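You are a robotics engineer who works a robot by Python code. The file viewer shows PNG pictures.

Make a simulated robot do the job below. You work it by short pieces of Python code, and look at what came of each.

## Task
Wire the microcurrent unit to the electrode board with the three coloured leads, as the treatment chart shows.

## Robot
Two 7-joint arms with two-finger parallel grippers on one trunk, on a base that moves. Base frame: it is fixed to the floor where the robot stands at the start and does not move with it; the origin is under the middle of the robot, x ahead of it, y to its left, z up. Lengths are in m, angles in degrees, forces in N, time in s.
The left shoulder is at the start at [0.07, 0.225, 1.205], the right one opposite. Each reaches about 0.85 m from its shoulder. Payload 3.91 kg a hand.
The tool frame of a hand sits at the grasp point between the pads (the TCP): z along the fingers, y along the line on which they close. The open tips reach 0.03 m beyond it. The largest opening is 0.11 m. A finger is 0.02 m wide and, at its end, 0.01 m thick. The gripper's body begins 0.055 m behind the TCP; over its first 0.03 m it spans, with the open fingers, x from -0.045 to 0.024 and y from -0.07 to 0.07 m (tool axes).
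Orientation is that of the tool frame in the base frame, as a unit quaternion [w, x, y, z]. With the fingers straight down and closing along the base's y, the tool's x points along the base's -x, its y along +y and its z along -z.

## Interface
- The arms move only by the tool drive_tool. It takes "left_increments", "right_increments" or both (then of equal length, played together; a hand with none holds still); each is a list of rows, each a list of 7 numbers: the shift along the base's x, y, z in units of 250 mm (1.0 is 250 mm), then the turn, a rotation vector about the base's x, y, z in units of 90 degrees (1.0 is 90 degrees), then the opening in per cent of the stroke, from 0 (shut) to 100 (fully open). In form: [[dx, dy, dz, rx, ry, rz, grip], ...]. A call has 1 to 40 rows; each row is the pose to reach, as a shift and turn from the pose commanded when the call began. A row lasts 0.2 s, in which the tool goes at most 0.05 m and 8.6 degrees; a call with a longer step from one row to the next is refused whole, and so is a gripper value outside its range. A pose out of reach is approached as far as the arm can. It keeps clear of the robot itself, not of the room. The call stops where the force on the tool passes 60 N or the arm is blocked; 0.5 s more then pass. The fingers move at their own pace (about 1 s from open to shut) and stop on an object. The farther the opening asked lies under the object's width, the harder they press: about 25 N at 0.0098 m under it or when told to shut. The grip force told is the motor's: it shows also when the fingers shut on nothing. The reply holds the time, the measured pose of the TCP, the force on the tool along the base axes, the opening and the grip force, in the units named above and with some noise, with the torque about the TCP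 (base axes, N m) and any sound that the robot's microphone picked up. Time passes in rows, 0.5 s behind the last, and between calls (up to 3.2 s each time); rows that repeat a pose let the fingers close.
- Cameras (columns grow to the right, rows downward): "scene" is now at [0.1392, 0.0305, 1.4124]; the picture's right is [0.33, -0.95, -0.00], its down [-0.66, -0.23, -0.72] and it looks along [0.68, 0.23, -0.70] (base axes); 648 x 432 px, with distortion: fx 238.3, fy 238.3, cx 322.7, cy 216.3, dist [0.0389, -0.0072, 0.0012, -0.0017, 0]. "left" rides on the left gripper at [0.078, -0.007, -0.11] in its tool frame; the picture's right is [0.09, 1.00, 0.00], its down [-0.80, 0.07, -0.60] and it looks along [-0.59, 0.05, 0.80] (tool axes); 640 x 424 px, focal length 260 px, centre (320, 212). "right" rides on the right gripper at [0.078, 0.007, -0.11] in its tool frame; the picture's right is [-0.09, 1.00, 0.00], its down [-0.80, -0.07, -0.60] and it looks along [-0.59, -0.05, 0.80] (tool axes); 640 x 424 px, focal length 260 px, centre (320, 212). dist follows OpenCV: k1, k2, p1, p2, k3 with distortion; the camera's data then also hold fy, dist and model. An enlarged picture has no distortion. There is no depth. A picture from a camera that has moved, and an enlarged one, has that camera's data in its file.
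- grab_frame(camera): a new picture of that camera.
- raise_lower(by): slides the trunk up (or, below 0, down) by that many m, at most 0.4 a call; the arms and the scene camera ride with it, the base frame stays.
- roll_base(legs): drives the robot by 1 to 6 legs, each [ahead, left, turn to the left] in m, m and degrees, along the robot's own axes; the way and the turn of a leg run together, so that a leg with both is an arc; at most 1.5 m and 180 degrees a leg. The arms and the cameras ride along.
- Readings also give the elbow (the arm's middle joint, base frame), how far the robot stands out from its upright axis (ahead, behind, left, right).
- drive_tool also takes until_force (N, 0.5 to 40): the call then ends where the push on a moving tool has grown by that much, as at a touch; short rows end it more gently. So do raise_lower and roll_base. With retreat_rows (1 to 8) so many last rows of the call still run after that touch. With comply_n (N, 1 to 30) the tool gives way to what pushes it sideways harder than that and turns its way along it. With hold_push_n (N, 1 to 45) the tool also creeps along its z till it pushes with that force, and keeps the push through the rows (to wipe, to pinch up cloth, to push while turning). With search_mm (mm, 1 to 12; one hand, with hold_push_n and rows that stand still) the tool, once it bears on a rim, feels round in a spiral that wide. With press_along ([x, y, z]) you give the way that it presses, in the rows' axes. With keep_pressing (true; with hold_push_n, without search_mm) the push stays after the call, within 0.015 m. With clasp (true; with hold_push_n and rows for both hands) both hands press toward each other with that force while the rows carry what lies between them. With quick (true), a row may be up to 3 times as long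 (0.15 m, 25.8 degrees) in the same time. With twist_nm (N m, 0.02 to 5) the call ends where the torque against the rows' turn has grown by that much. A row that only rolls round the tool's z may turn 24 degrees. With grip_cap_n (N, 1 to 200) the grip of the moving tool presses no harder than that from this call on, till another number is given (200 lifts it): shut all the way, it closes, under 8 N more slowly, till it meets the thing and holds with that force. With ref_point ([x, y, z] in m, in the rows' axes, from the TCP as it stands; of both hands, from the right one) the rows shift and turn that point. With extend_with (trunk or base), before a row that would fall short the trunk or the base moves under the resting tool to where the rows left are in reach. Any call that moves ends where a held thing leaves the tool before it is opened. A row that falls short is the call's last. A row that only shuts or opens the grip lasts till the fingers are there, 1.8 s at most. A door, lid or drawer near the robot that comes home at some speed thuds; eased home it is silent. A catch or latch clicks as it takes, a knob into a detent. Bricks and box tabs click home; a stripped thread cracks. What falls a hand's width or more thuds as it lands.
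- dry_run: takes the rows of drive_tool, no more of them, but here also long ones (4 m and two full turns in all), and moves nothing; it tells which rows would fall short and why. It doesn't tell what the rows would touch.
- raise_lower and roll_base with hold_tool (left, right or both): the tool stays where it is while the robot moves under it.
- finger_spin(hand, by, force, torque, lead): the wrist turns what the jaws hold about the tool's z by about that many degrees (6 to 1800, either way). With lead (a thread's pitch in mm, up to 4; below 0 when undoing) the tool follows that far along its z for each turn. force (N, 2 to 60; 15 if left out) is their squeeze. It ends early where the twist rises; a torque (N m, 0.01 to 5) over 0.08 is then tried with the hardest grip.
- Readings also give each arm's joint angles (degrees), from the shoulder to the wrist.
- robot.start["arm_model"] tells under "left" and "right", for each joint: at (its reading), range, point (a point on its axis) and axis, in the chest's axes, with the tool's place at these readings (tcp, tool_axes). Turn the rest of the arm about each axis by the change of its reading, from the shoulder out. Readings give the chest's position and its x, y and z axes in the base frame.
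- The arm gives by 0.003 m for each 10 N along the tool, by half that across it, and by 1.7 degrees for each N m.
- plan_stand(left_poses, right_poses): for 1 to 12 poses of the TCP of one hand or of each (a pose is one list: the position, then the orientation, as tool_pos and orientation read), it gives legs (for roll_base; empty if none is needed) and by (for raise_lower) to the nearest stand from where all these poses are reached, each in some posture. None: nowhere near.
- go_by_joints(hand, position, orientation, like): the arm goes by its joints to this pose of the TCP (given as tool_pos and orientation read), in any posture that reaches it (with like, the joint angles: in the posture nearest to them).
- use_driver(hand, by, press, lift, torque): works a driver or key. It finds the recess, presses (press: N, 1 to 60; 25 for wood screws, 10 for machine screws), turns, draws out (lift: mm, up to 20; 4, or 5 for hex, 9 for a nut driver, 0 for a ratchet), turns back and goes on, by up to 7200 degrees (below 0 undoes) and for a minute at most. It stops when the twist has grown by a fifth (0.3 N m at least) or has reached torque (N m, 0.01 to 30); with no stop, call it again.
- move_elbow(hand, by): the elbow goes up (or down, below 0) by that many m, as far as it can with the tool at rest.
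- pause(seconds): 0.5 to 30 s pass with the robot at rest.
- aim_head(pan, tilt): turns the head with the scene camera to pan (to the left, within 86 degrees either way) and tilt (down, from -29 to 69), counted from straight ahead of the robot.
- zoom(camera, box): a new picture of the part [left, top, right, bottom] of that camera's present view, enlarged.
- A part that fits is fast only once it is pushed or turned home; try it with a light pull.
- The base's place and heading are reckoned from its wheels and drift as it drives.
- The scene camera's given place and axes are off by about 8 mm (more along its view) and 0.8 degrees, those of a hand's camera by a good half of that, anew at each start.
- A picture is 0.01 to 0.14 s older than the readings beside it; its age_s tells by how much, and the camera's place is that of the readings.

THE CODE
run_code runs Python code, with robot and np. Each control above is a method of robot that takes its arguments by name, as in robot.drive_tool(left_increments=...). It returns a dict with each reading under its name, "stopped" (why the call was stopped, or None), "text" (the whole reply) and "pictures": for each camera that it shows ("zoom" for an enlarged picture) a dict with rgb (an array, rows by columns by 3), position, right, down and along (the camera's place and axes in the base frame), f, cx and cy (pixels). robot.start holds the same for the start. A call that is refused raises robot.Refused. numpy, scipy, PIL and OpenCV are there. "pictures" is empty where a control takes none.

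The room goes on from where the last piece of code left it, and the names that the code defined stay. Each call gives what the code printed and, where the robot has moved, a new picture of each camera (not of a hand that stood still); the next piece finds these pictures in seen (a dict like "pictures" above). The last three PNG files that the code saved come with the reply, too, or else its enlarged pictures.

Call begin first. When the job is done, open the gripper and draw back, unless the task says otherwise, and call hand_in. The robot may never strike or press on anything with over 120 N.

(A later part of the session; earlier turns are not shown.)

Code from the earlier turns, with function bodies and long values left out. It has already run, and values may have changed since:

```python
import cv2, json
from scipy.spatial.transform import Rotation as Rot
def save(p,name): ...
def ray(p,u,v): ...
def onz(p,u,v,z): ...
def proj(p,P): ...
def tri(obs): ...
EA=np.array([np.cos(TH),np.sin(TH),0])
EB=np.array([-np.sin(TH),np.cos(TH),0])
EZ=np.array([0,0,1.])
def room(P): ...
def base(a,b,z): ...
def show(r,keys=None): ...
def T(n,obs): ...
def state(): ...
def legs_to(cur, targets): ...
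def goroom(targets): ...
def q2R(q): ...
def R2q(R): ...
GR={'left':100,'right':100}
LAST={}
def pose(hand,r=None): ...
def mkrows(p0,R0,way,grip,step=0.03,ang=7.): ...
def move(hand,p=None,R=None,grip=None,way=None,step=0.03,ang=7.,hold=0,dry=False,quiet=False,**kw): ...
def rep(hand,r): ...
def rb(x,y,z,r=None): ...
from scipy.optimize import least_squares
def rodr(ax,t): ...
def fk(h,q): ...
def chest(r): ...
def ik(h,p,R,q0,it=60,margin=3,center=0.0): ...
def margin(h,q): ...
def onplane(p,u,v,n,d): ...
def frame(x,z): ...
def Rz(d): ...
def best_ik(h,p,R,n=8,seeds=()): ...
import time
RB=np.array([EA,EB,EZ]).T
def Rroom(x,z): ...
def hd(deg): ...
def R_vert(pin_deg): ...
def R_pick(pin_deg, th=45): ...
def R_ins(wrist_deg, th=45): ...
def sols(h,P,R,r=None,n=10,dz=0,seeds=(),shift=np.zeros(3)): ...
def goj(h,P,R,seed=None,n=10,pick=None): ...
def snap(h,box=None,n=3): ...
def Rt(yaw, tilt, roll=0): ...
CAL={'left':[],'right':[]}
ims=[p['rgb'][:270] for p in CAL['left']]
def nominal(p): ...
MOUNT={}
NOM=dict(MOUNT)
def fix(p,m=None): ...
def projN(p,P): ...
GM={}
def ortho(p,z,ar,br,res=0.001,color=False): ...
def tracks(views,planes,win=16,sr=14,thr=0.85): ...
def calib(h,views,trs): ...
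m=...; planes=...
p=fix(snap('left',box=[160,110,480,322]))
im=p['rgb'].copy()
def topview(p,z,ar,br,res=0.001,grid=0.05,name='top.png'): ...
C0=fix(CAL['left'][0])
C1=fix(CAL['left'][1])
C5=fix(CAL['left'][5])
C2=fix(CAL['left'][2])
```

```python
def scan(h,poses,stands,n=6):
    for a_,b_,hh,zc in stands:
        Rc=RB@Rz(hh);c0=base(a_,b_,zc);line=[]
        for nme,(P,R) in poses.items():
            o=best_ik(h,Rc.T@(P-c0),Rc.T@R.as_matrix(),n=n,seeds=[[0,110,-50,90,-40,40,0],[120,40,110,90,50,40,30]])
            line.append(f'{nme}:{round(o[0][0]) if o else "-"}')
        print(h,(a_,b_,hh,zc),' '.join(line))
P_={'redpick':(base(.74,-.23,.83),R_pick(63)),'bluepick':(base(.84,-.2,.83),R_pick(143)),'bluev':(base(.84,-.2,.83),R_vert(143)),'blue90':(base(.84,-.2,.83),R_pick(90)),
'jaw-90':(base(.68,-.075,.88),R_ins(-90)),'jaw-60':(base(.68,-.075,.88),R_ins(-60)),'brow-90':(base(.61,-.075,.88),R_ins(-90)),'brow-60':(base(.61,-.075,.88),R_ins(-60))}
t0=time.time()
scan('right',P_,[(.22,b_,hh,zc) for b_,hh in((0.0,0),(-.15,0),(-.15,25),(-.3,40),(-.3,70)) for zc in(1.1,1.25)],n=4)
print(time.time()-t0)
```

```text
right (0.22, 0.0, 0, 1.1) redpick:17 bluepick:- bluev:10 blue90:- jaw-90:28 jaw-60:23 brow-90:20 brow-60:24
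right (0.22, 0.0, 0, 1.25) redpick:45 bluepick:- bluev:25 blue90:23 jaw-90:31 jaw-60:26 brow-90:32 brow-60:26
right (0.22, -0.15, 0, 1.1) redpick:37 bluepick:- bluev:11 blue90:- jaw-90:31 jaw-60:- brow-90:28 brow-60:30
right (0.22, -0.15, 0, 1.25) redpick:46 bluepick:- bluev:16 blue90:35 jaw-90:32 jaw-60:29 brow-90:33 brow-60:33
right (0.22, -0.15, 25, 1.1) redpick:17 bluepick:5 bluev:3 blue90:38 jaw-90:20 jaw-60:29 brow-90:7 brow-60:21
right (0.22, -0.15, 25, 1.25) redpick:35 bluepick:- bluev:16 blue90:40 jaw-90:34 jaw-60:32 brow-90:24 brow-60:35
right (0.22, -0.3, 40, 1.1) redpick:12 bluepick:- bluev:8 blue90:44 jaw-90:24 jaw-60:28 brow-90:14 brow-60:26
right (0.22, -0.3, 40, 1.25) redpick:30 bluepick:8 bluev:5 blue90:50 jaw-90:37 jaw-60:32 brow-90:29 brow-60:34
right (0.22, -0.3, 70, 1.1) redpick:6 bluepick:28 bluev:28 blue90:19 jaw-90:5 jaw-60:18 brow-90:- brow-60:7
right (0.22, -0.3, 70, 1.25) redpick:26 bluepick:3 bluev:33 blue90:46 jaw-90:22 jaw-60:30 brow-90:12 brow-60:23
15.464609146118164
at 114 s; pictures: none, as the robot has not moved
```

```python
ZT=0.802;ZB=0.832
r=move('left',base(.80,-.05,1.15),Rt(-10,0),dry=True);print(r)
r=move('left',base(.80,-.05,1.15),Rt(-10,0))
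print(r['stands out'])
r=goroom([(0.20,-0.15,22)])
print(r['chest position'],room(np.array(r['left_tool_pos'])),room(np.array(r['right_tool_pos'])))
r=robot.aim_head(pan=-22,tilt=50)
```

```text
every row is in reach
left pos [0.7837, 0.1787, 1.1498] q [0.0, 0.998, 0.057, -0.001] F [-0.4, 0.6, -0.1] w 0.11 0.1 stopped: None
    ["left joints allow a turn about the tool's z of: [130.0, -210.0]"]
[0.369, 0.265, 0.671, 0.437]
[[ 8.10e-02 -2.60e-02  0.00e+00]
 [ 0.00e+00  0.00e+00  9.11e+01]]
stopped None room [ 0.198 -0.15   0.   ] 22.7
[0.2318, -0.0861, 1.2569] [0.16177372 0.45737975 1.1498    ] [ 0.54558731 -0.14516298  1.159     ]
at 124 s; pictures: scene, right, left
```

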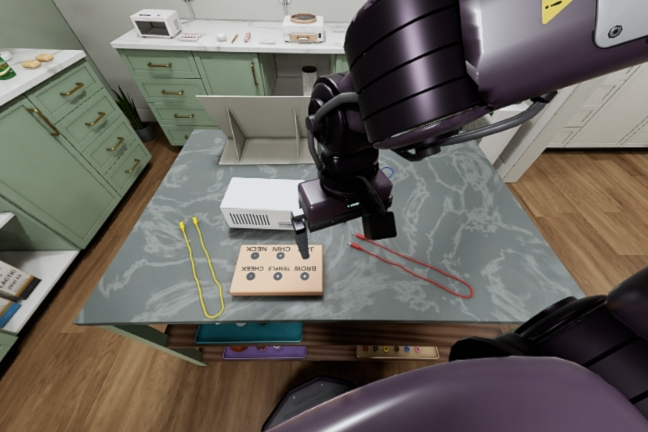

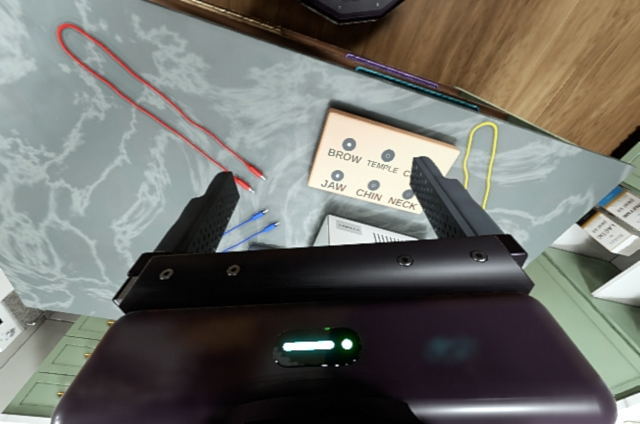

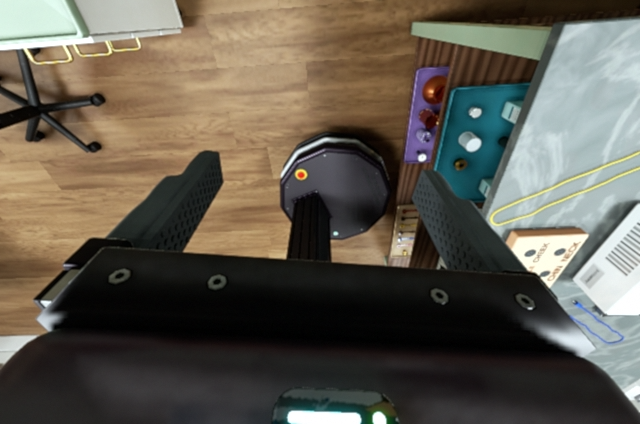

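```python
LAST['r']=state()
def fams(h,P,R,n=14,**kw):
    o=sols(h,P,R,n=n,**kw);sq=[];out=[]
    for m,q in o:
        if all(np.abs(q-s_).max()>45 for s_ in sq): sq.append(q);out.append((round(m),q.round().astype(int).tolist()))
    return out[:4]
P_['bluev90']=(base(.83,-.25,.83),R_vert(90))
P_['bluevrev']=(base(.84,-.2,.83),R_vert(143-180))
P_['bluevrev90']=(base(.83,-.25,.83),R_vert(90-180))
P_['survey']=(base(.76,-.2,1.05),Rt(0,10))
for n_,(P,R) in P_.items(): print(n_,fams('right',P,R))
```

```text
redpick [(42, [1, 69, -33, 102, -25, -2, -128]), (41, [43, 77, -86, 103, -10, 1, -117])]
bluepick []
bluev [(19, [31, 4, 16, 64, -49, -96, -88]), (16, [78, 34, -103, 56, -68, 2, -6]), (6, [85, -17, 118, 59, 62, 10, 104]), (3, [40, -1, 0, 50, 81, -89, 159])]
blue90 [(37, [68, 54, -101, 64, -28, 36, -135]), (13, [41, -10, 54, 62, 37, -99, 37]), (3, [78, 10, 133, 43, 81, -15, -41])]
jaw-90 [(40, [38, 57, -61, 104, -42, -2, 49])]
jaw-60 [(36, [68, 49, -92, 88, -48, 26, 31])]
brow-90 [(29, [11, 51, -35, 115, -50, -15, 43]), (27, [49, 64, -83, 117, -28, -7, 56])]
brow-60 [(36, [58, 55, -83, 102, -48, 16, 34])]
bluev90 [(16, [22, 4, 17, 76, -18, -99, -67]), (16, [77, 43, -101, 64, -68, 0, 45]), (10, [91, -13, 129, 69, 53, 14, 142])]
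bluevrev [(18, [30, 4, 16, 65, -43, -97, 87]), (5, [83, -18, 115, 58, 64, 8, -74]), (3, [61, 33, -64, 50, -81, -24, 159]), (3, [93, 28, -135, 63, -50, 20, -169])]
bluevrev90 [(17, [22, 5, 12, 76, 2, -98, 98]), (7, [85, -16, 116, 66, 63, 6, -30])]
survey [(7, [120, 49, -120, 106, -77, 7, -14]), (7, [-44, 140, 37, 108, -60, 16, -8])]
at 124 s; pictures: scene
```

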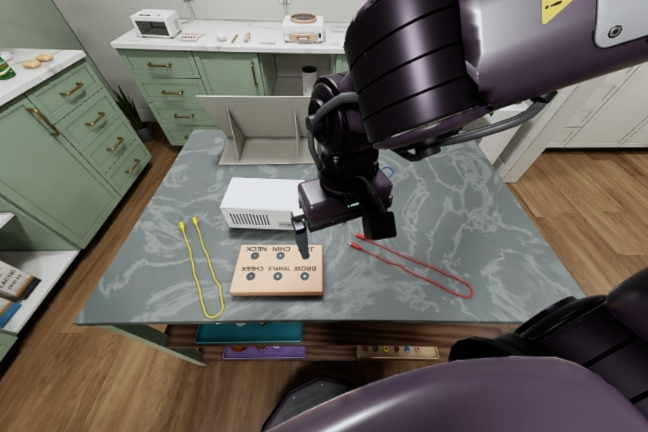

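```python
r=goj('right',base(.74,-.24,1.06),Rt(10,20),seed=[90,55,-100,110,-60,10,-15])
CAL['right']=[snap('right')]
for a_,b_,z_,yaw,tilt,roll in[(.72,-.26,1.0,-25,15,0),(.74,-.28,.96,-50,5,0),(.70,-.25,.95,10,20,-15),(.68,-.22,.97,45,25,0),(.66,-.16,.98,80,30,0),(.64,-.14,.96,60,20,15),(.64,-.12,.96,20,25,0),(.72,-.26,.93,40,30,-10)]:
    t=move('right',base(a_,b_,z_),Rt(yaw,tilt,roll),dry=True)
    if 'short' in t: print('skip',t);continue
    r=move('right',base(a_,b_,z_),Rt(yaw,tilt,roll),quiet=True);print(r['stopped'],r['right_joint angles'])
    CAL['right'].append(snap('right'))
def sheet(views,name,rows=270):
    ims=[p['rgb'][:rows] for p in views]
    while len(ims)%2: ims.append(ims[0]*0)
    save(np.vstack([np.hstack(ims[i:i+2]) for i in range(0,len(ims),2)]),name)
sheet(CAL['right'],'cal.png')
MOUNT['right']=(np.mean([nominal(p)[0] for p in CAL['right']],0),Rot.concatenate([nominal(p)[1] for p in CAL['right']]).mean());NOM['right']=MOUNT['right']
planes=[(ZT,(.5,1.15),(-.55,.45),[(.54,1.0,-.15,.22)]),(ZB,(.55,.74),(-.14,.14),[])]
for it in range(2):
    trs=tracks(CAL['right'],planes);m,X=calib('right',CAL['right'],trs);MOUNT['right']=m
    Xr=X@RB;onb=(Xr[:,0]>.57)&(Xr[:,0]<.72)&(Xr[:,1]>-.11)&(Xr[:,1]<.1)
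    print('table z',np.percentile(Xr[~onb,2],[25,50,75]),'board z',np.percentile(Xr[onb,2],[25,50,75]))
```

```text
like [ 118.   66. -112.  121.  -80.   -6.  -24.]
right pos [0.7775, -0.024, 1.0603] q [-0.039, 0.959, 0.224, 0.168] F [-0.5, -0.9, -0.5] w 0.11 0.0 stopped: None
[126.6, 65.3, -121.0, 122.2, -76.6, -4.6, -23.4]
None [116.8, 59.1, -121.9, 119.4, -79.9, -7.5, 14.9]
None [110.7, 60.5, -123.0, 106.5, -75.1, 1.2, 26.8]
None [112.5, 48.8, -130.0, 123.1, -75.7, -20.9, -3.4]
None [110.8, 79.3, -122.8, 132.0, -55.2, -16.8, -65.9]
None [107.0, 74.5, -120.5, 127.3, -46.1, -0.7, -97.9]
None [103.2, 63.6, -117.9, 122.4, -50.1, 4.4, -73.2]
None [102.2, 41.3, -115.1, 129.2, -70.1, -28.8, -2.0]
None [103.6, 81.4, -126.2, 127.6, -44.7, -32.7, -71.3]
246 tracks; mount delta [ 1.82 -2.47 -6.04  0.05  0.39 -0.07] sd [0.41 0.33 0.52 0.06 0.05 0.08] median px 0.18
[[-0.11 -0.04  0.47  0.01  0.04  0.03]
 [ 0.26 -0.05 -0.31 -0.   -0.05 -0.02]
 [-0.36 -0.11  0.05 -0.02  0.08 -0.01]
 [ 0.39  0.41 -0.56  0.1  -0.07  0.07]
 [-0.07 -0.29 -0.29 -0.06  0.06  0.04]
 [ 0.4   0.22 -0.2   0.03 -0.05 -0.06]
 [-0.27 -0.29 -0.1  -0.04  0.07 -0.01]
 [ 0.03  0.19  0.42 -0.01 -0.08 -0.06]
 [-0.26 -0.04  0.52 -0.06 -0.01  0.05]]
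table z [0.79896789 0.79971275 0.80090628] board z [0.82790596 0.82846308 0.82925334]
257 tracks; mount delta [ 1.78 -2.45 -5.97  0.04  0.39 -0.06] sd [0.39 0.32 0.52 0.05 0.05 0.08] median px 0.18
[[-0.13 -0.05  0.47  0.02  0.03  0.02]
 [ 0.26 -0.05 -0.29 -0.   -0.06 -0.02]
 [-0.33 -0.1   0.04 -0.02  0.09  0.02]
 [ 0.37  0.4  -0.53  0.1  -0.06  0.07]
 [-0.07 -0.34 -0.3  -0.05  0.06  0.03]
 [ 0.4   0.24 -0.22  0.03 -0.05 -0.05]
 [-0.29 -0.28 -0.14 -0.05  0.08 -0.01]
 [ 0.06  0.19  0.44 -0.01 -0.08 -0.07]
 [-0.27 -0.02  0.54 -0.06 -0.    0.05]]
table z [0.79902327 0.79980015 0.80093752] board z [0.82775778 0.82850471 0.82934074]
at 165 s; pictures: scene, right, cal.png
```

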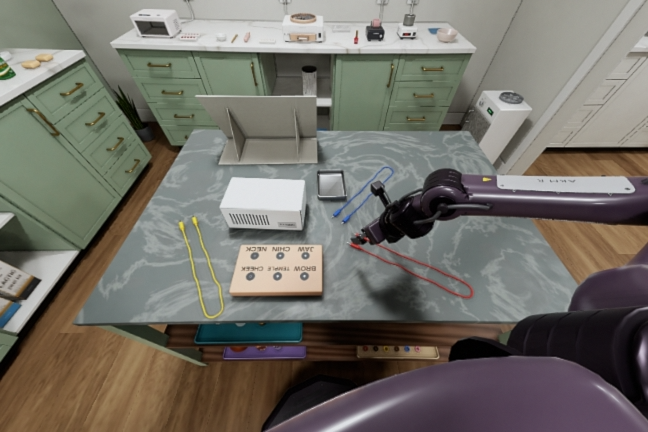

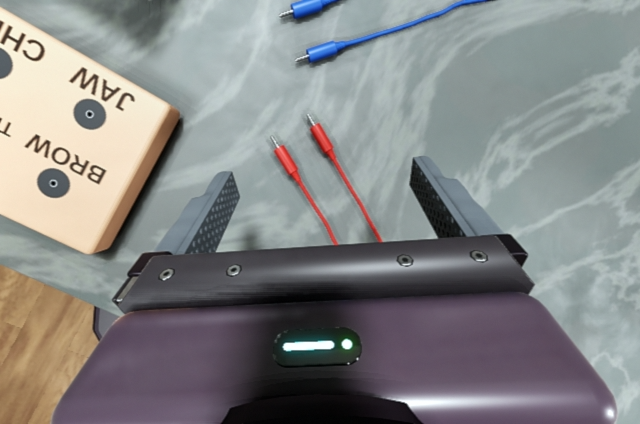

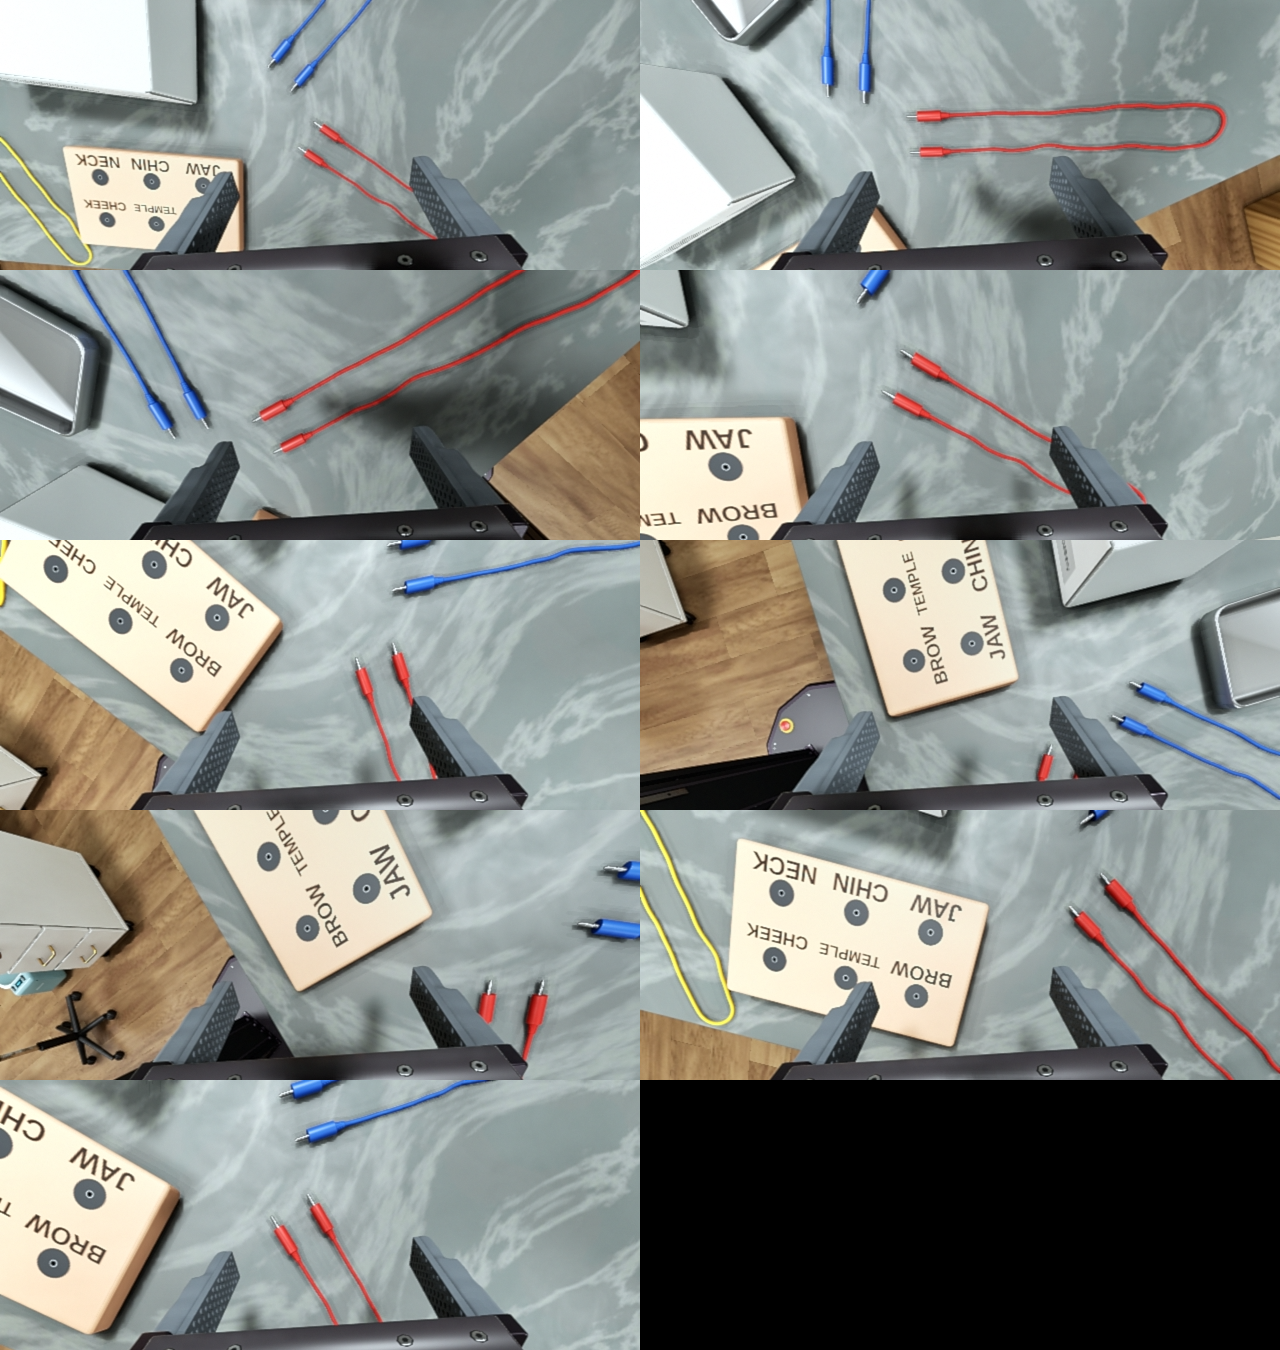

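```python
ZT=0.800;ZB=0.8285
def zoomat(h,P,half=55,n=2):
    p=fix(snap(h,n=1));u,v=proj(p,P);w=half*1.5;hh=half
    u=np.clip(u,w,640-w);v=np.clip(v,hh,424-hh)
    return fix(snap(h,box=[u-w,v-hh,u+w,v+hh],n=n))
Za=zoomat('right',base(.79,-.22,.806),half=100)
topview(Za,.806,(.70,.88),(-.31,-.14),res=0.0002,grid=0.01)
Zb=zoomat('right',base(.765,-.24,.806),half=40)
save(Zb,'zb.png')
```

```text
at 168 s; pictures: scene, top.png, zb.png
```

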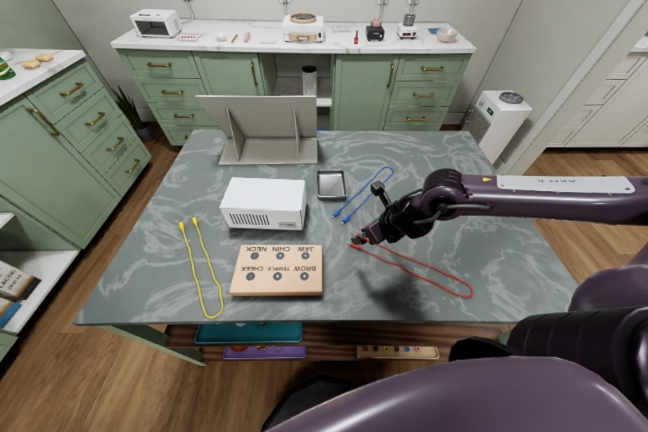

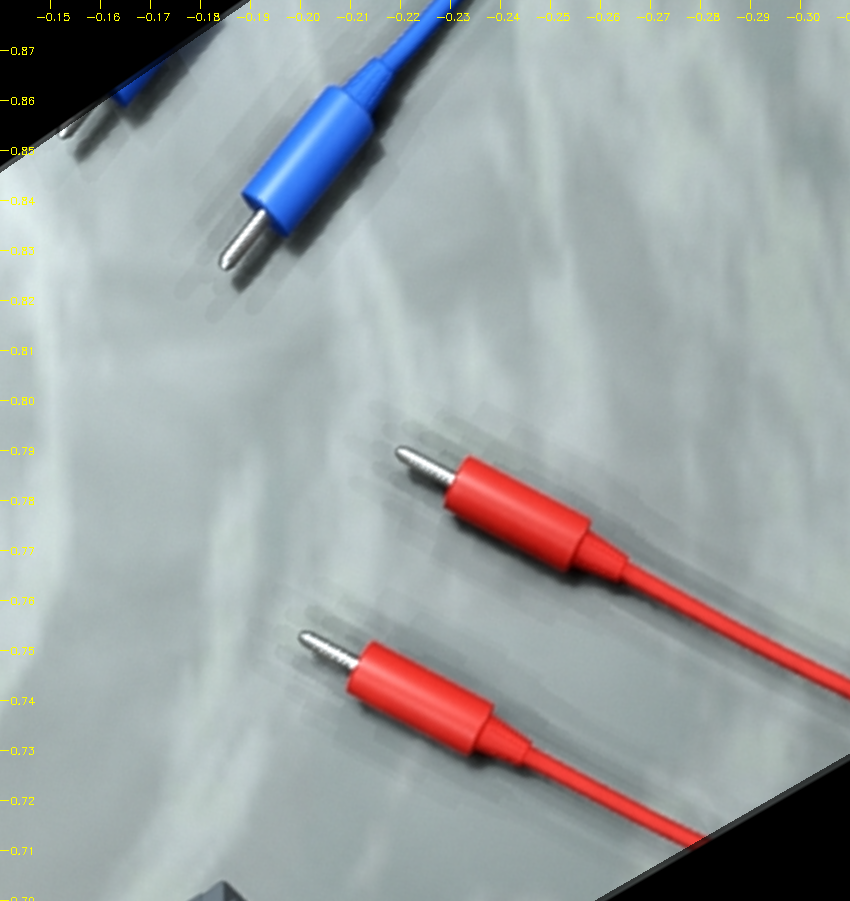

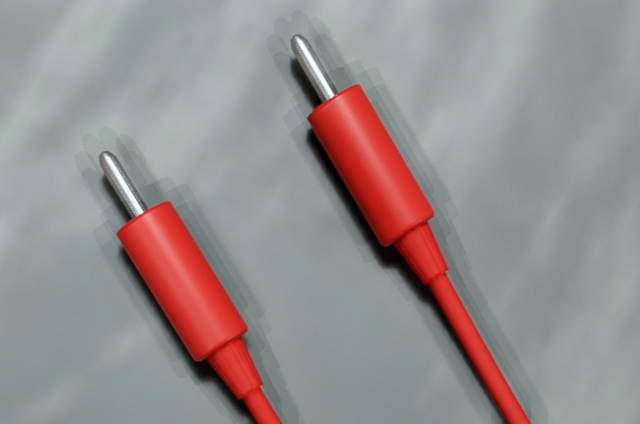

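```python
ZP=ZT+0.0055
def plug_on_table(p,tip,rear,z=None):
    z=z or ZP
    A=onz(p,*tip,z);B=onz(p,*rear,z);d=(A-B)/np.linalg.norm(A-B)
    dr=room(d);ang=np.degrees(np.arctan2(dr[1],dr[0]))
    print('tip',room(A).round(4),'len',np.linalg.norm(A-B).round(4),'dir',round(ang,1))
    return A,d,ang
A,d,ang=plug_on_table(Zb,(104,152),(251,391))
print([(round(float((A-onz(Zb,u,v,ZP))@d),4)) for u,v in((145,219),(221,344))])
PIN=0.014;BODY=0.028;REL=0.010
def draw_plug(p,tip,d,im=None,col=(0,255,0),s=1):
    im=p['rgb'].copy() if im is None else im
    v=tip-p['position'];n=np.cross(d,v);n/=np.linalg.norm(n);m=np.cross(d,n)
    def L(pts): cv2.polylines(im,[np.round(np.array([(proj(p,x)+.5)*s-.5 for x in pts])*16).astype(np.int32)],False,col,1,cv2.LINE_AA,4)
    for r_,a0,a1 in((.0016,0,PIN),(.0055,PIN,PIN+BODY)):
        for sg in(1,-1): L([tip-a0*d+sg*r_*n,tip-a1*d+sg*r_*n])
    for r_,a0 in((.0016,0),(.0055,PIN),(.0055,PIN+BODY),(.002,PIN+BODY+REL)):
        L([tip-a0*d+r_*(np.cos(t)*n+np.sin(t)*m) for t in np.linspace(0,2*np.pi,25)])
    return im
def grasp45(A,ang,back=0.018,th=45,lift=0.0):
    R=R_pick(ang,th);d=RB@hd(ang);C=A-(PIN+back)*d;C[2]=ZT+lift
    return C-R.apply([-.01,0,.03]),R
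P,R=grasp45(A,ang,lift=0.025)
print(move('right',way=[(P+0.03*EZ,R),(P,R)],dry=True))
r=move('right',way=[(P+0.03*EZ,R),(P,R)],grip=33,step=.02)
Zc=zoomat('right',A-0.025*d,half=50)
save(draw_plug(Zc,A,d),'zc.png')
```

```text
tip [ 0.7533 -0.2     0.8055] len 0.0513 dir 62.0
[0.0141, 0.0409]
every row is in reach
right pos [0.7691, -0.025, 0.8543] q [-0.243, 0.716, 0.583, 0.298] F [-0.2, 0.7, 0.3] w 0.0364 0.1 stopped: None
    ["right joints allow a turn about the tool's z of: [280.0, -60.0]"]
at 174 s; pictures: scene, right, zc.png
```

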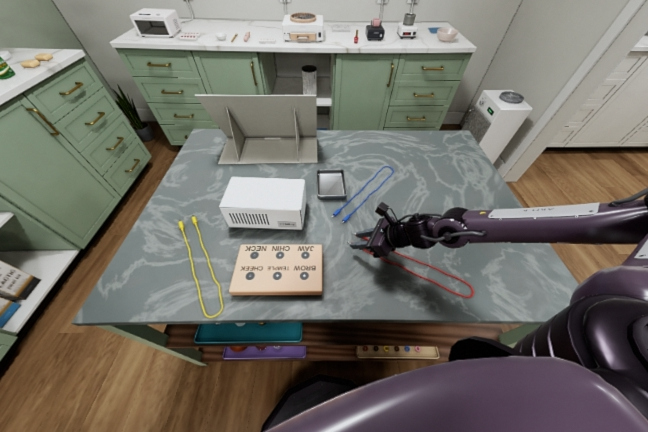

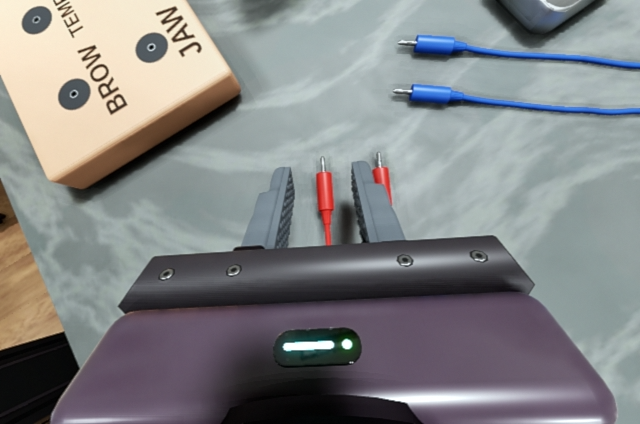

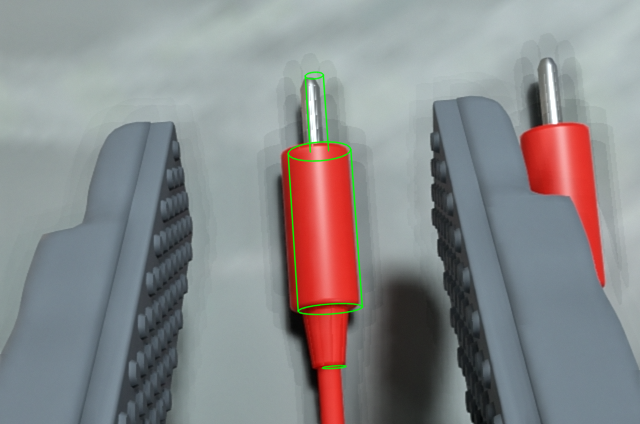

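```python
A,d,ang=plug_on_table(Zc,(311,79),(328,367))
P,R=grasp45(A,ang,lift=0.006)
r=move('right',P,R,step=.01,until_force=4)
P,R=grasp45(A,ang,lift=-0.004)
r=move('right',P,R,step=.0006,until_force=2.5)
p0,R0=pose('right');print('corner z',[(p0+R0.apply([-.01,y,.03]))[2].round(4) for y in(-.02,.02)],state()['right_wrist_force'])
```

```text
tip [ 0.7525 -0.2004  0.8055] len 0.0513 dir 61.5
right pos [0.7677, -0.0265, 0.8333] q [-0.242, 0.719, 0.58, 0.296] F [-0.6, 0.4, 1.1] w 0.0364 0.1 stopped: None
    ["right joints allow a turn about the tool's z of: [290.0, -60.0]"]
right pos [0.7709, -0.0253, 0.8275] q [-0.24, 0.718, 0.581, 0.297] F [0.5, -0.1, 1.9] w 0.0359 0.0 stopped: stopped in row 14 (right hand): the force on the tool changed by as much as was asked; the commanded pose now lies on the row's line, as far along as the tool got
    ["right joints allow a turn about the tool's z of: [290.0, -60.0]", "stopped in row 14 (right hand): the force on the tool changed by as much as was asked; the commanded pose now lies on the row's line, as far along as the tool got"]
corner z [np.float64(0.7992), np.float64(0.7992)] [2.5, -1.0, 3.1]
at 180 s; pictures: scene, right
```

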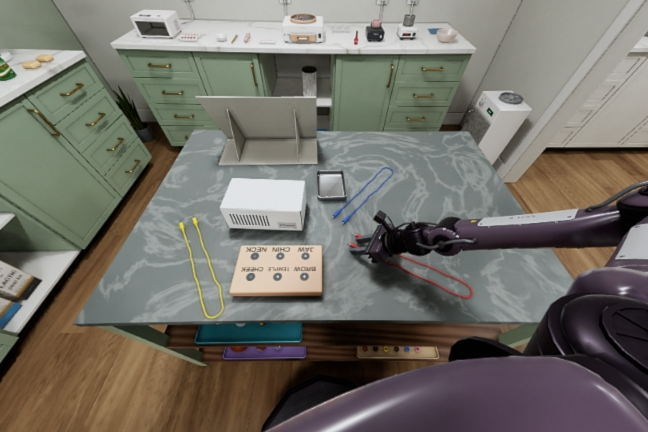

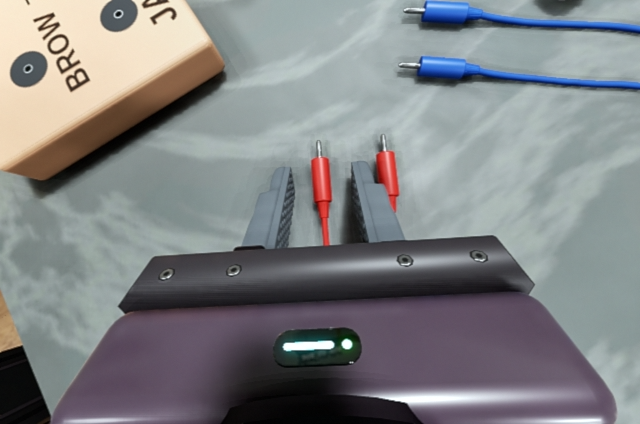

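```python
def rel(hand,dp=(0,0,0),rv=(0,0,0),n=1,hold=0,grip=None,quiet=False,**kw):
    if grip is not None: GR[hand]=grip
    rows=[[float(x) for x in [*(np.array(dp)*i/n/0.25),*(np.array(rv)*i/n/90),GR[hand]]] for i in range(1,n+1)];rows+=[rows[-1]]*hold
    r=robot.drive_tool(**{hand+'_increments':rows},**kw);LAST['r']=r
    if not quiet: rep(hand,r)
    return r
r=rel('right',(0,0,.0012),hold=2)
p0,R0=pose('right');Pg,Rg=grasp45(A,ang,lift=0.0003);print('err in tool',R0.inv().apply(Pg-p0).round(4),np.degrees((Rg*R0.inv()).as_rotvec()).round(2),(p0+R0.apply([-.01,0,.03]))[2])
r=rel('right',grip=12,hold=2)
r=rel('right',grip=0,hold=4)
Zd=zoomat('right',A-0.025*d,half=50)
save(draw_plug(Zd,A,d),'zc.png')
```

```text
right pos [0.769, -0.0246, 0.8292] q [-0.24, 0.718, 0.581, 0.298] F [0.5, -0.4, -0.1] w 0.0363 0.1 stopped: None
    ["right joints allow a turn about the tool's z of: [290.0, -60.0]"]
err in tool [-0.0019 -0.0002 -0.0007] [ 0.01  0.09 -0.07] 0.8011170374061145
right pos [0.7689, -0.0246, 0.8293] q [-0.24, 0.718, 0.581, 0.298] F [0.4, -0.2, 0.4] w 0.0133 0.1 stopped: None
    ["right joints allow a turn about the tool's z of: [290.0, -60.0]"]
right pos [0.7692, -0.0246, 0.8295] q [-0.24, 0.719, 0.58, 0.298] F [-0.2, -0.3, 1.2] w 0.0103 25.3 stopped: None
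    ["right joints allow a turn about the tool's z of: [290.0, -60.0]"]
at 186 s; pictures: scene, right, zc.png
```

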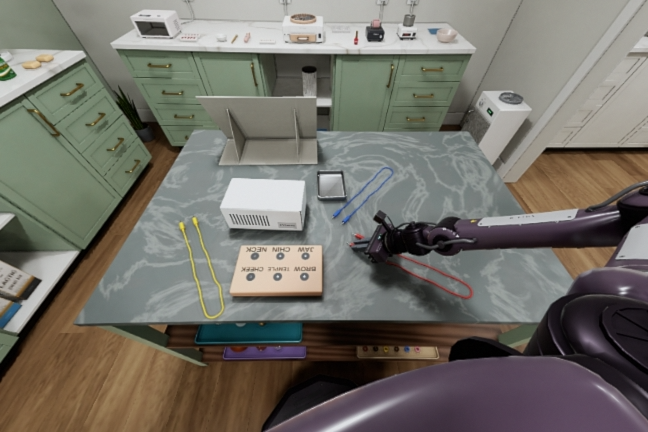

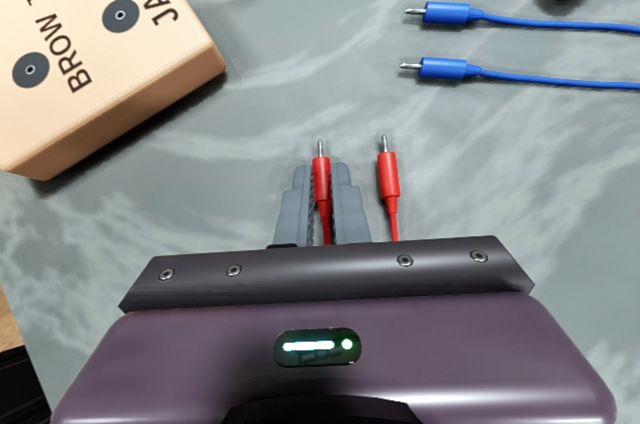

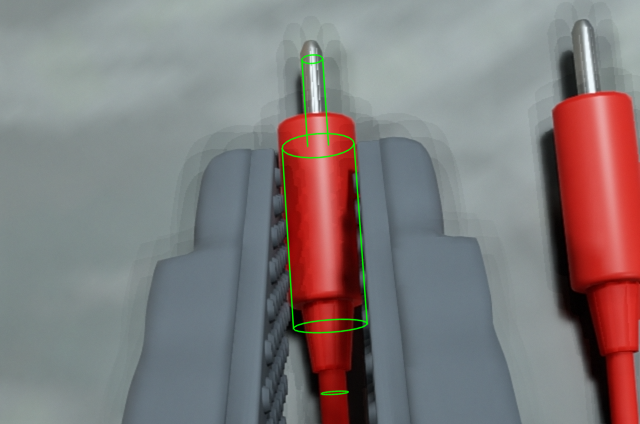

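```python
raw=seen['right'];r=state();q=dict(raw);q['tp']=np.array(r['right_tool_pos']);q['tR']=q2R(r['right_orientation'])
print(nominal(q)[0].round(4),NOM['right'][0].round(4))
for p in CAL['right']: print(nominal(p)[0].round(4),np.degrees((NOM['right'][1].inv()*nominal(p)[1]).as_rotvec()).round(2))
for z in (.8055,.803,.808):
    print([room(onz(p,u,v,z)).round(4).tolist() for p,u,v in((Zb,296,35),(Zc,547,58),(Zd,581,20))])
T('tip2',[(Zb,296,35),(Zc,547,58),(Zd,581,20)])
T('tip1',[(Zb,104,152),(Zc,311,79),(Zd,310,41)])
for p in(Zb,Zc,Zd): print(p['f'],p['cx'],p['cy'],p['rgb'].shape,p['psd'],p['tp'])
for i in range(5):
    rr=robot.grab_frame(camera='right');print(rr['pictures']['right']['position'],rr.get('right_tool_pos'),rr['pictures']['right']['along'])
```

```text
[ 0.0769  0.0086 -0.109 ] [ 0.0777  0.007  -0.1095]
[ 0.0773  0.0075 -0.1106] [-0.04  0.04 -0.1 ]
[ 0.0792  0.0081 -0.1096] [ 0.13 -0.08  0.07]
[ 0.0777  0.0061 -0.1078] [0.03 0.06 0.08]
[ 0.0768  0.0069 -0.1083] [ 0.09 -0.12 -0.09]
[ 0.0769  0.0076 -0.1097] [ 0.05  0.   -0.15]
[ 0.0771  0.0069 -0.1092] [-0.02  0.03  0.18]
[ 0.0769  0.0054 -0.1102] [-0.04 -0.04 -0.03]
[ 0.079   0.0072 -0.1106] [-0.1   0.11  0.05]
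[ 0.0783  0.0072 -0.1094] [-0.1  -0.01 -0.02]
[[0.7903, -0.2195, 0.8055], [0.7893, -0.2196, 0.8055], [0.7903, -0.2179, 0.8055]]
[[0.791, -0.2193, 0.803], [0.7902, -0.219, 0.803], [0.7913, -0.2172, 0.803]]
[[0.7897, -0.2197, 0.808], [0.7884, -0.2202, 0.808], [0.7893, -0.2186, 0.808]]
tip2 [ 0.789 -0.22   0.809] [0.0006, 0.0009, 0.0008]
tip1 [ 0.752 -0.201  0.812] [0.0004, 0.0013, 0.001]
1377.7 362.4 556.5 (424, 640, 3) [0. 0. 0.] [ 0.7652 -0.0478  0.931 ]
1102.2 298.8 313.8 (424, 640, 3) [0. 0. 0.] [ 0.7688 -0.0251  0.8543]
1102.2 311.5 347.7 (424, 640, 3) [0. 0. 0.] [ 0.7692 -0.0245  0.8295]
[ 0.7726 -0.0486  0.961 ] None [-0.0198  0.1567 -0.9874]
[ 0.7726 -0.0486  0.961 ] None [-0.0198  0.1567 -0.9874]
[ 0.7726 -0.0486  0.961 ] None [-0.0198  0.1567 -0.9874]
[ 0.7726 -0.0486  0.961 ] None [-0.0198  0.1567 -0.9874]
[ 0.7726 -0.0486  0.961 ] None [-0.0198  0.1567 -0.9874]
at 186 s; pictures: scene
```

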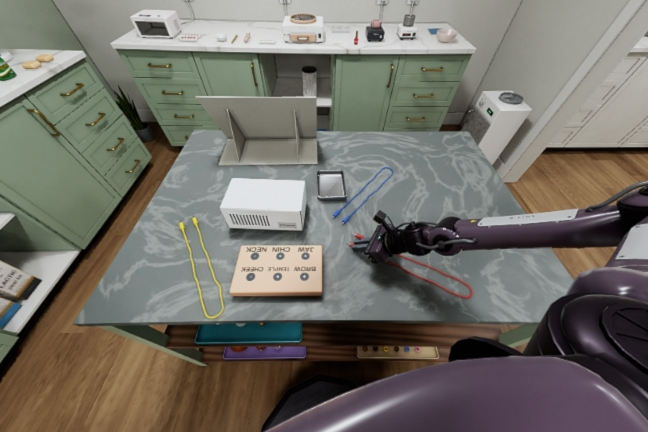

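```python
def held(p,tip,rear):
    A,d,ang=plug_on_table(p,tip,rear)
    return p['tR'].inv().apply(A-p['tp']),p['tR'].inv().apply(d)
TIP,DIR=held(Zd,(310,41),(331,371));print(TIP.round(4),DIR.round(3))
def disc(p,P,z=None,half=0.022,res=0.00025):
    z=z or ZB;c=room(P);im,ok,PP=ortho(p,z,(c[0]-half,c[0]+half),(c[1]-half,c[1]+half),res,color=True)
    g=(im[...,0].astype(int)-im[...,2]<8)&(im[...,0]<170)
    g=cv2.morphologyEx(g.astype(np.uint8),cv2.MORPH_CLOSE,np.ones((9,9)))
    from scipy import ndimage as ndi
    g=ndi.binary_fill_holes(g);g=cv2.morphologyEx(g.astype(np.uint8),cv2.MORPH_OPEN,cv2.getStructuringElement(cv2.MORPH_ELLIPSE,(31,31)))
    lab,n=ndi.label(g);l=lab[lab.shape[0]//2,lab.shape[1]//2]
    if l==0 or not ok[lab==l].all(): return None
    return PP[lab==l].mean(0),np.sqrt((lab==l).sum()/np.pi)*res
SOCK={}
for n_,P0 in(('brow',base(.61,-.07,ZB)),('jaw',base(.68,-.07,ZB)),('cheek',base(.61,.085,ZB))):
    got=[g for g in(disc(fix(p),P0) for p in CAL['right']) if g and .010<g[1]<.014]
    print(n_,[(room(g[0])[:2].round(4).tolist(),round(float(g[1]),4)) for g in got]);SOCK[n_]=np.median([g[0] for g in got],0)
r=rel('right',(0,0,.03),n=6);r=rel('right',(0,0,.06),n=6)
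Ze=zoomat('right',np.array(r['right_tool_pos'])+q2R(r['right_orientation']).apply(TIP-.025*DIR),half=50)
save(draw_plug(Ze,Ze['tp']+Ze['tR'].apply(TIP),Ze['tR'].apply(DIR)),'zc.png')
```

```text
tip [ 0.7538 -0.1978  0.8055] len 0.0517 dir 61.3
[ 0.0164 -0.0002  0.0504] [0.707 0.002 0.707]
brow [([0.6213, -0.0708], 0.0115)]
jaw [([0.6868, -0.0692], 0.0117), ([0.6879, -0.0687], 0.0117), ([0.6869, -0.0697], 0.0119), ([0.6882, -0.0692], 0.0122), ([0.6871, -0.0699], 0.0121), ([0.6879, -0.0693], 0.0117)]
cheek [([0.6204, 0.0802], 0.0116), ([0.6195, 0.079], 0.0116)]
right pos [0.7694, -0.0247, 0.8588] q [-0.239, 0.719, 0.581, 0.297] F [0.3, -0.7, -0.2] w 0.0103 24.8 stopped: None
    ["right joints allow a turn about the tool's z of: [280.0, -60.0]"]
right pos [0.7698, -0.026, 0.9195] q [-0.239, 0.719, 0.581, 0.297] F [-0.4, -0.4, -0.7] w 0.0103 25.3 stopped: None
    ["right joints allow a turn about the tool's z of: [280.0, -60.0]"]
at 191 s; pictures: scene, right, zc.png
```

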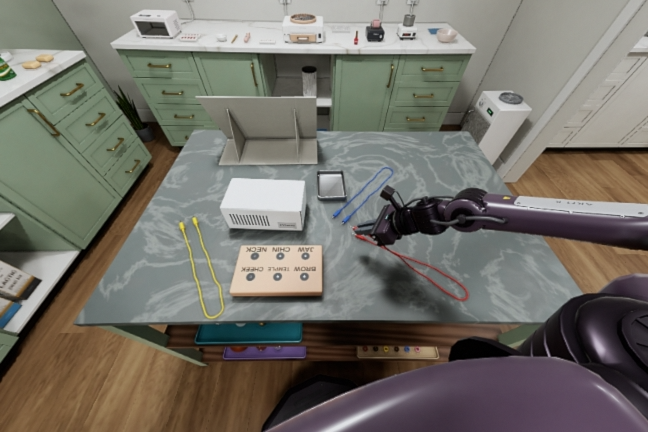

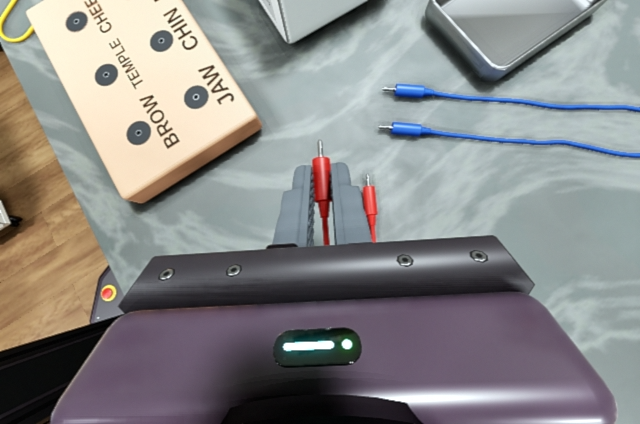

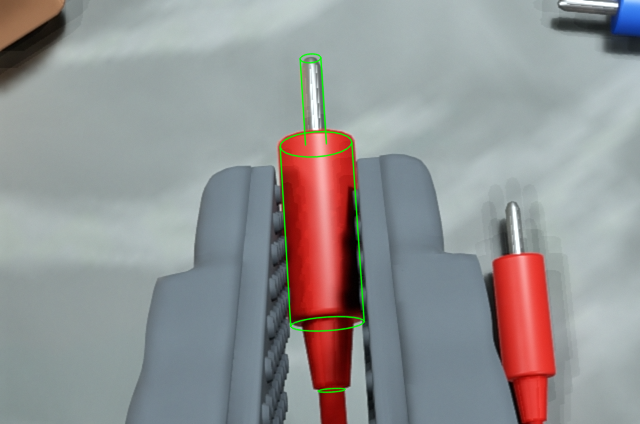

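```python
def roll(R,deg): return R*Rot.from_euler('z',deg,degrees=True)
def tipat(P,R): return P-R.apply(TIP)
Ri=R_ins(-90)
print(Ri.apply(DIR))
w=[(base(.70,-.22,.95),roll(R_pick(75),-90)),(base(.65,-.17,.95),Ri)]
print(move('right',way=w,dry=True))
r=move('right',way=w,ang=6);print(r['right_joint angles'])
r=move('right',tipat(SOCK['brow']+.03*EZ,Ri),Ri,step=.012)
def szoom(P,half=20):
    p=robot.grab_frame(camera='scene')['pictures']['scene'];u,v=proj(p,P)
    return robot.zoom(camera='scene',box=[int(u-1.5*half),int(v-half),int(u+1.5*half),int(v+half)])['pictures']['zoom']
save(szoom(SOCK['brow']+base(0,-.06,.05),60),'s.png')
Ze=zoomat('right',SOCK['brow']+.03*EZ,half=70)
save(draw_plug(Ze,Ze['tp']+Ze['tR'].apply(TIP),Ze['tR'].apply(DIR)),'zc.png')
```

```text
[-2.08588103e-03 -6.32999637e-04 -9.99997624e-01]
right hand would fall short: row 15, 16, 17, 18, 19, 20, 21, 22, 23, 24, 25, 26, 27, 28 (row 15: joint 2, 7 at its end (1 is at the shoulder); short by 0.002 m and 4.0 degrees; another posture of the arm reaches the last pose; with extend_with the robot looks for a place from which the rows are in reach)
right pos [0.7317, 0.0058, 0.9566] q [-0.02, 0.141, 0.949, 0.283] F [0.2, -0.4, -0.4] w 0.0103 24.8 stopped: None
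    ['right hand out of reach, approached as far as the arm can: row 17 (row 17: joint 2, 7 at its end (1 is at the shoulder); short by 0.003 m and 4.0 degrees)', "right joints allow a turn about the tool's z of: [340.0, 0.0]"]
[128.5, 76.7, -147.9, 123.6, -35.8, -0.7, -173.7]
right pos [0.7316, 0.0059, 0.9569] q [-0.021, 0.142, 0.949, 0.282] F [-0.4, 0.8, 0.0] w 0.0103 24.9 stopped: None
    ['right hand out of reach, approached as far as the arm can: row 1 (row 1: joint 3, 7 at its end (1 is at the shoulder); short by 0.008 m and 7.0 degrees)', "right joints allow a turn about the tool's z of: [340.0, 0.0]"]
at 202 s; pictures: scene, right, s.png, zc.png
```

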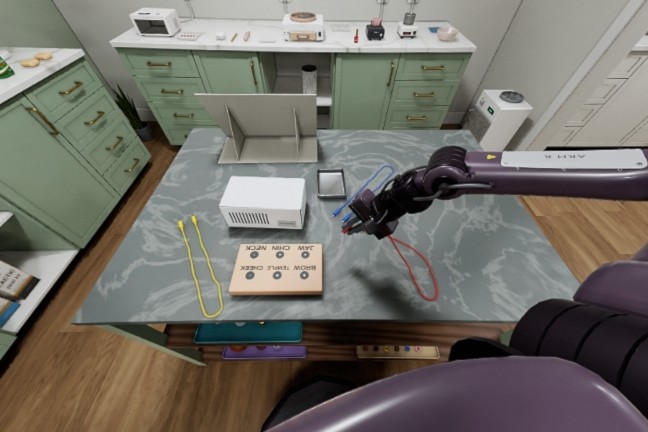

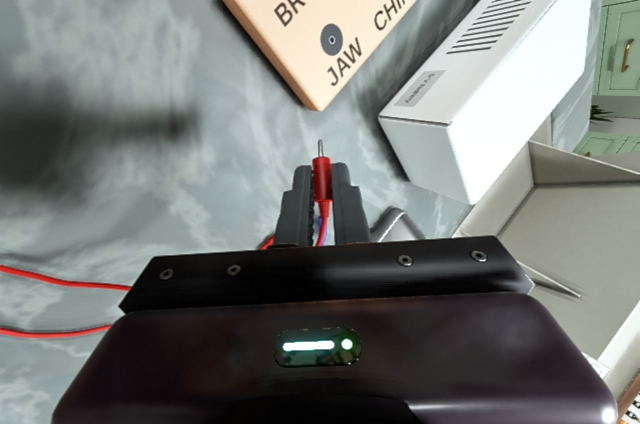

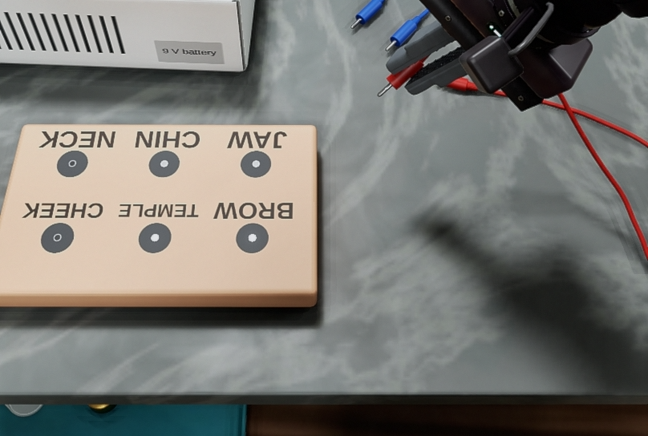

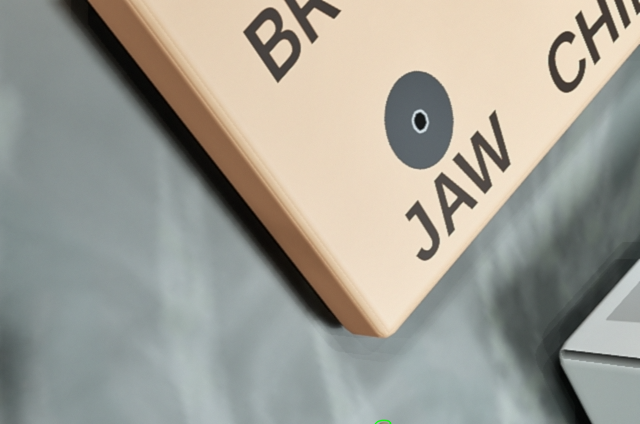

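```python
_move=move
def move(hand,p=None,R=None,way=None,dry=False,force=False,**kw):
    if dry: return _move(hand,p,R,way=way,dry=True,step=kw.get('step',.03),ang=kw.get('ang',7.))
    t=_move(hand,p,R,way=way,dry=True,step=kw.get('step',.03),ang=kw.get('ang',7.))
    if 'short' in t and not force: raise RuntimeError(t)
    return _move(hand,p,R,way=way,**kw)
r=move('right',base(.70,-.24,.95),R_pick(75),ang=6);print(r['right_joint angles'])
w=[(base(.69,-.22,.95),roll(R_pick(82),90)),(base(.65,-.17,.95),Ri)]
r=move('right',way=w,ang=6);print(r['right_joint angles'])
```

```text
right pos [0.7374, -0.0335, 0.9519] q [-0.274, 0.645, 0.661, 0.268] F [0.2, 1.1, 0.0] w 0.0103 25.3 stopped: None
    ["right joints allow a turn about the tool's z of: [290.0, -50.0]"]
[108.8, 95.7, -131.2, 121.3, -32.2, 9.6, -119.7]
right pos [0.6717, 0.0203, 0.949] q [-0.229, 0.74, -0.553, -0.307] F [0.2, 0.2, 0.0] w 0.0109 25.0 stopped: None
    ["right joints allow a turn about the tool's z of: [110.0, -230.0]"]
[97.8, 83.6, -123.2, 123.9, -29.3, 10.7, 59.0]
at 220 s; pictures: scene, right
```

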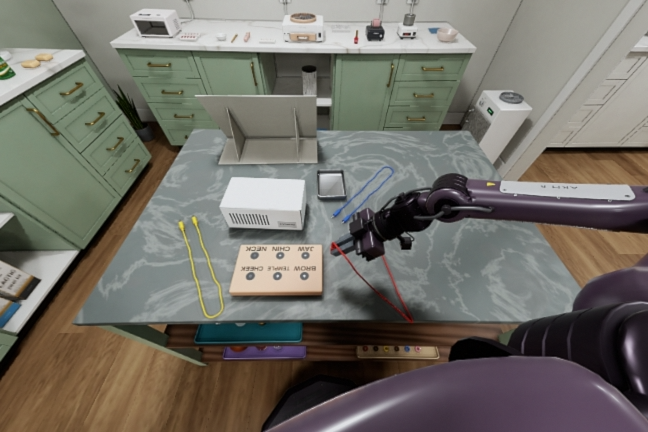

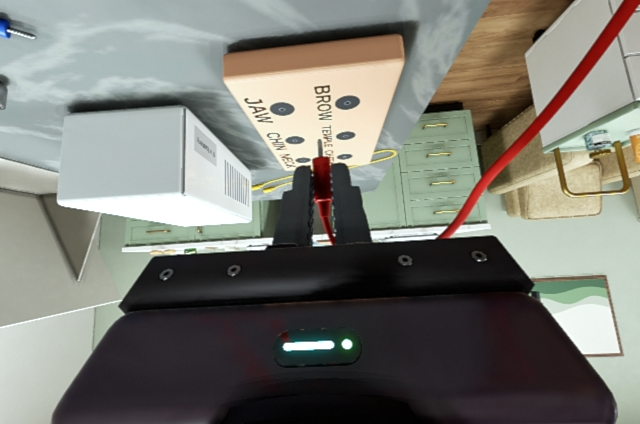

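```python
r=move('right',tipat(SOCK['brow']+.025*EZ,Ri),Ri,step=.012)
save(szoom(SOCK['brow']+base(0,-.08,.05),70),'s.png')
S1=szoom(SOCK['brow']+base(0,0,.035),30);save(S1,'s2.png')
Ze=zoomat('right',SOCK['brow']+.03*EZ,half=70)
save(draw_plug(Ze,Ze['tp']+Ze['tR'].apply(TIP),Ze['tR'].apply(DIR)),'zc.png')
```

```text
right pos [0.6229, 0.0828, 0.9] q [-0.229, 0.74, -0.553, -0.307] F [0.5, 0.4, -0.2] w 0.0109 25.7 stopped: None
    ["right joints allow a turn about the tool's z of: [110.0, -240.0]"]
at 224 s; pictures: scene, right, s.png, s2.png, zc.png
```

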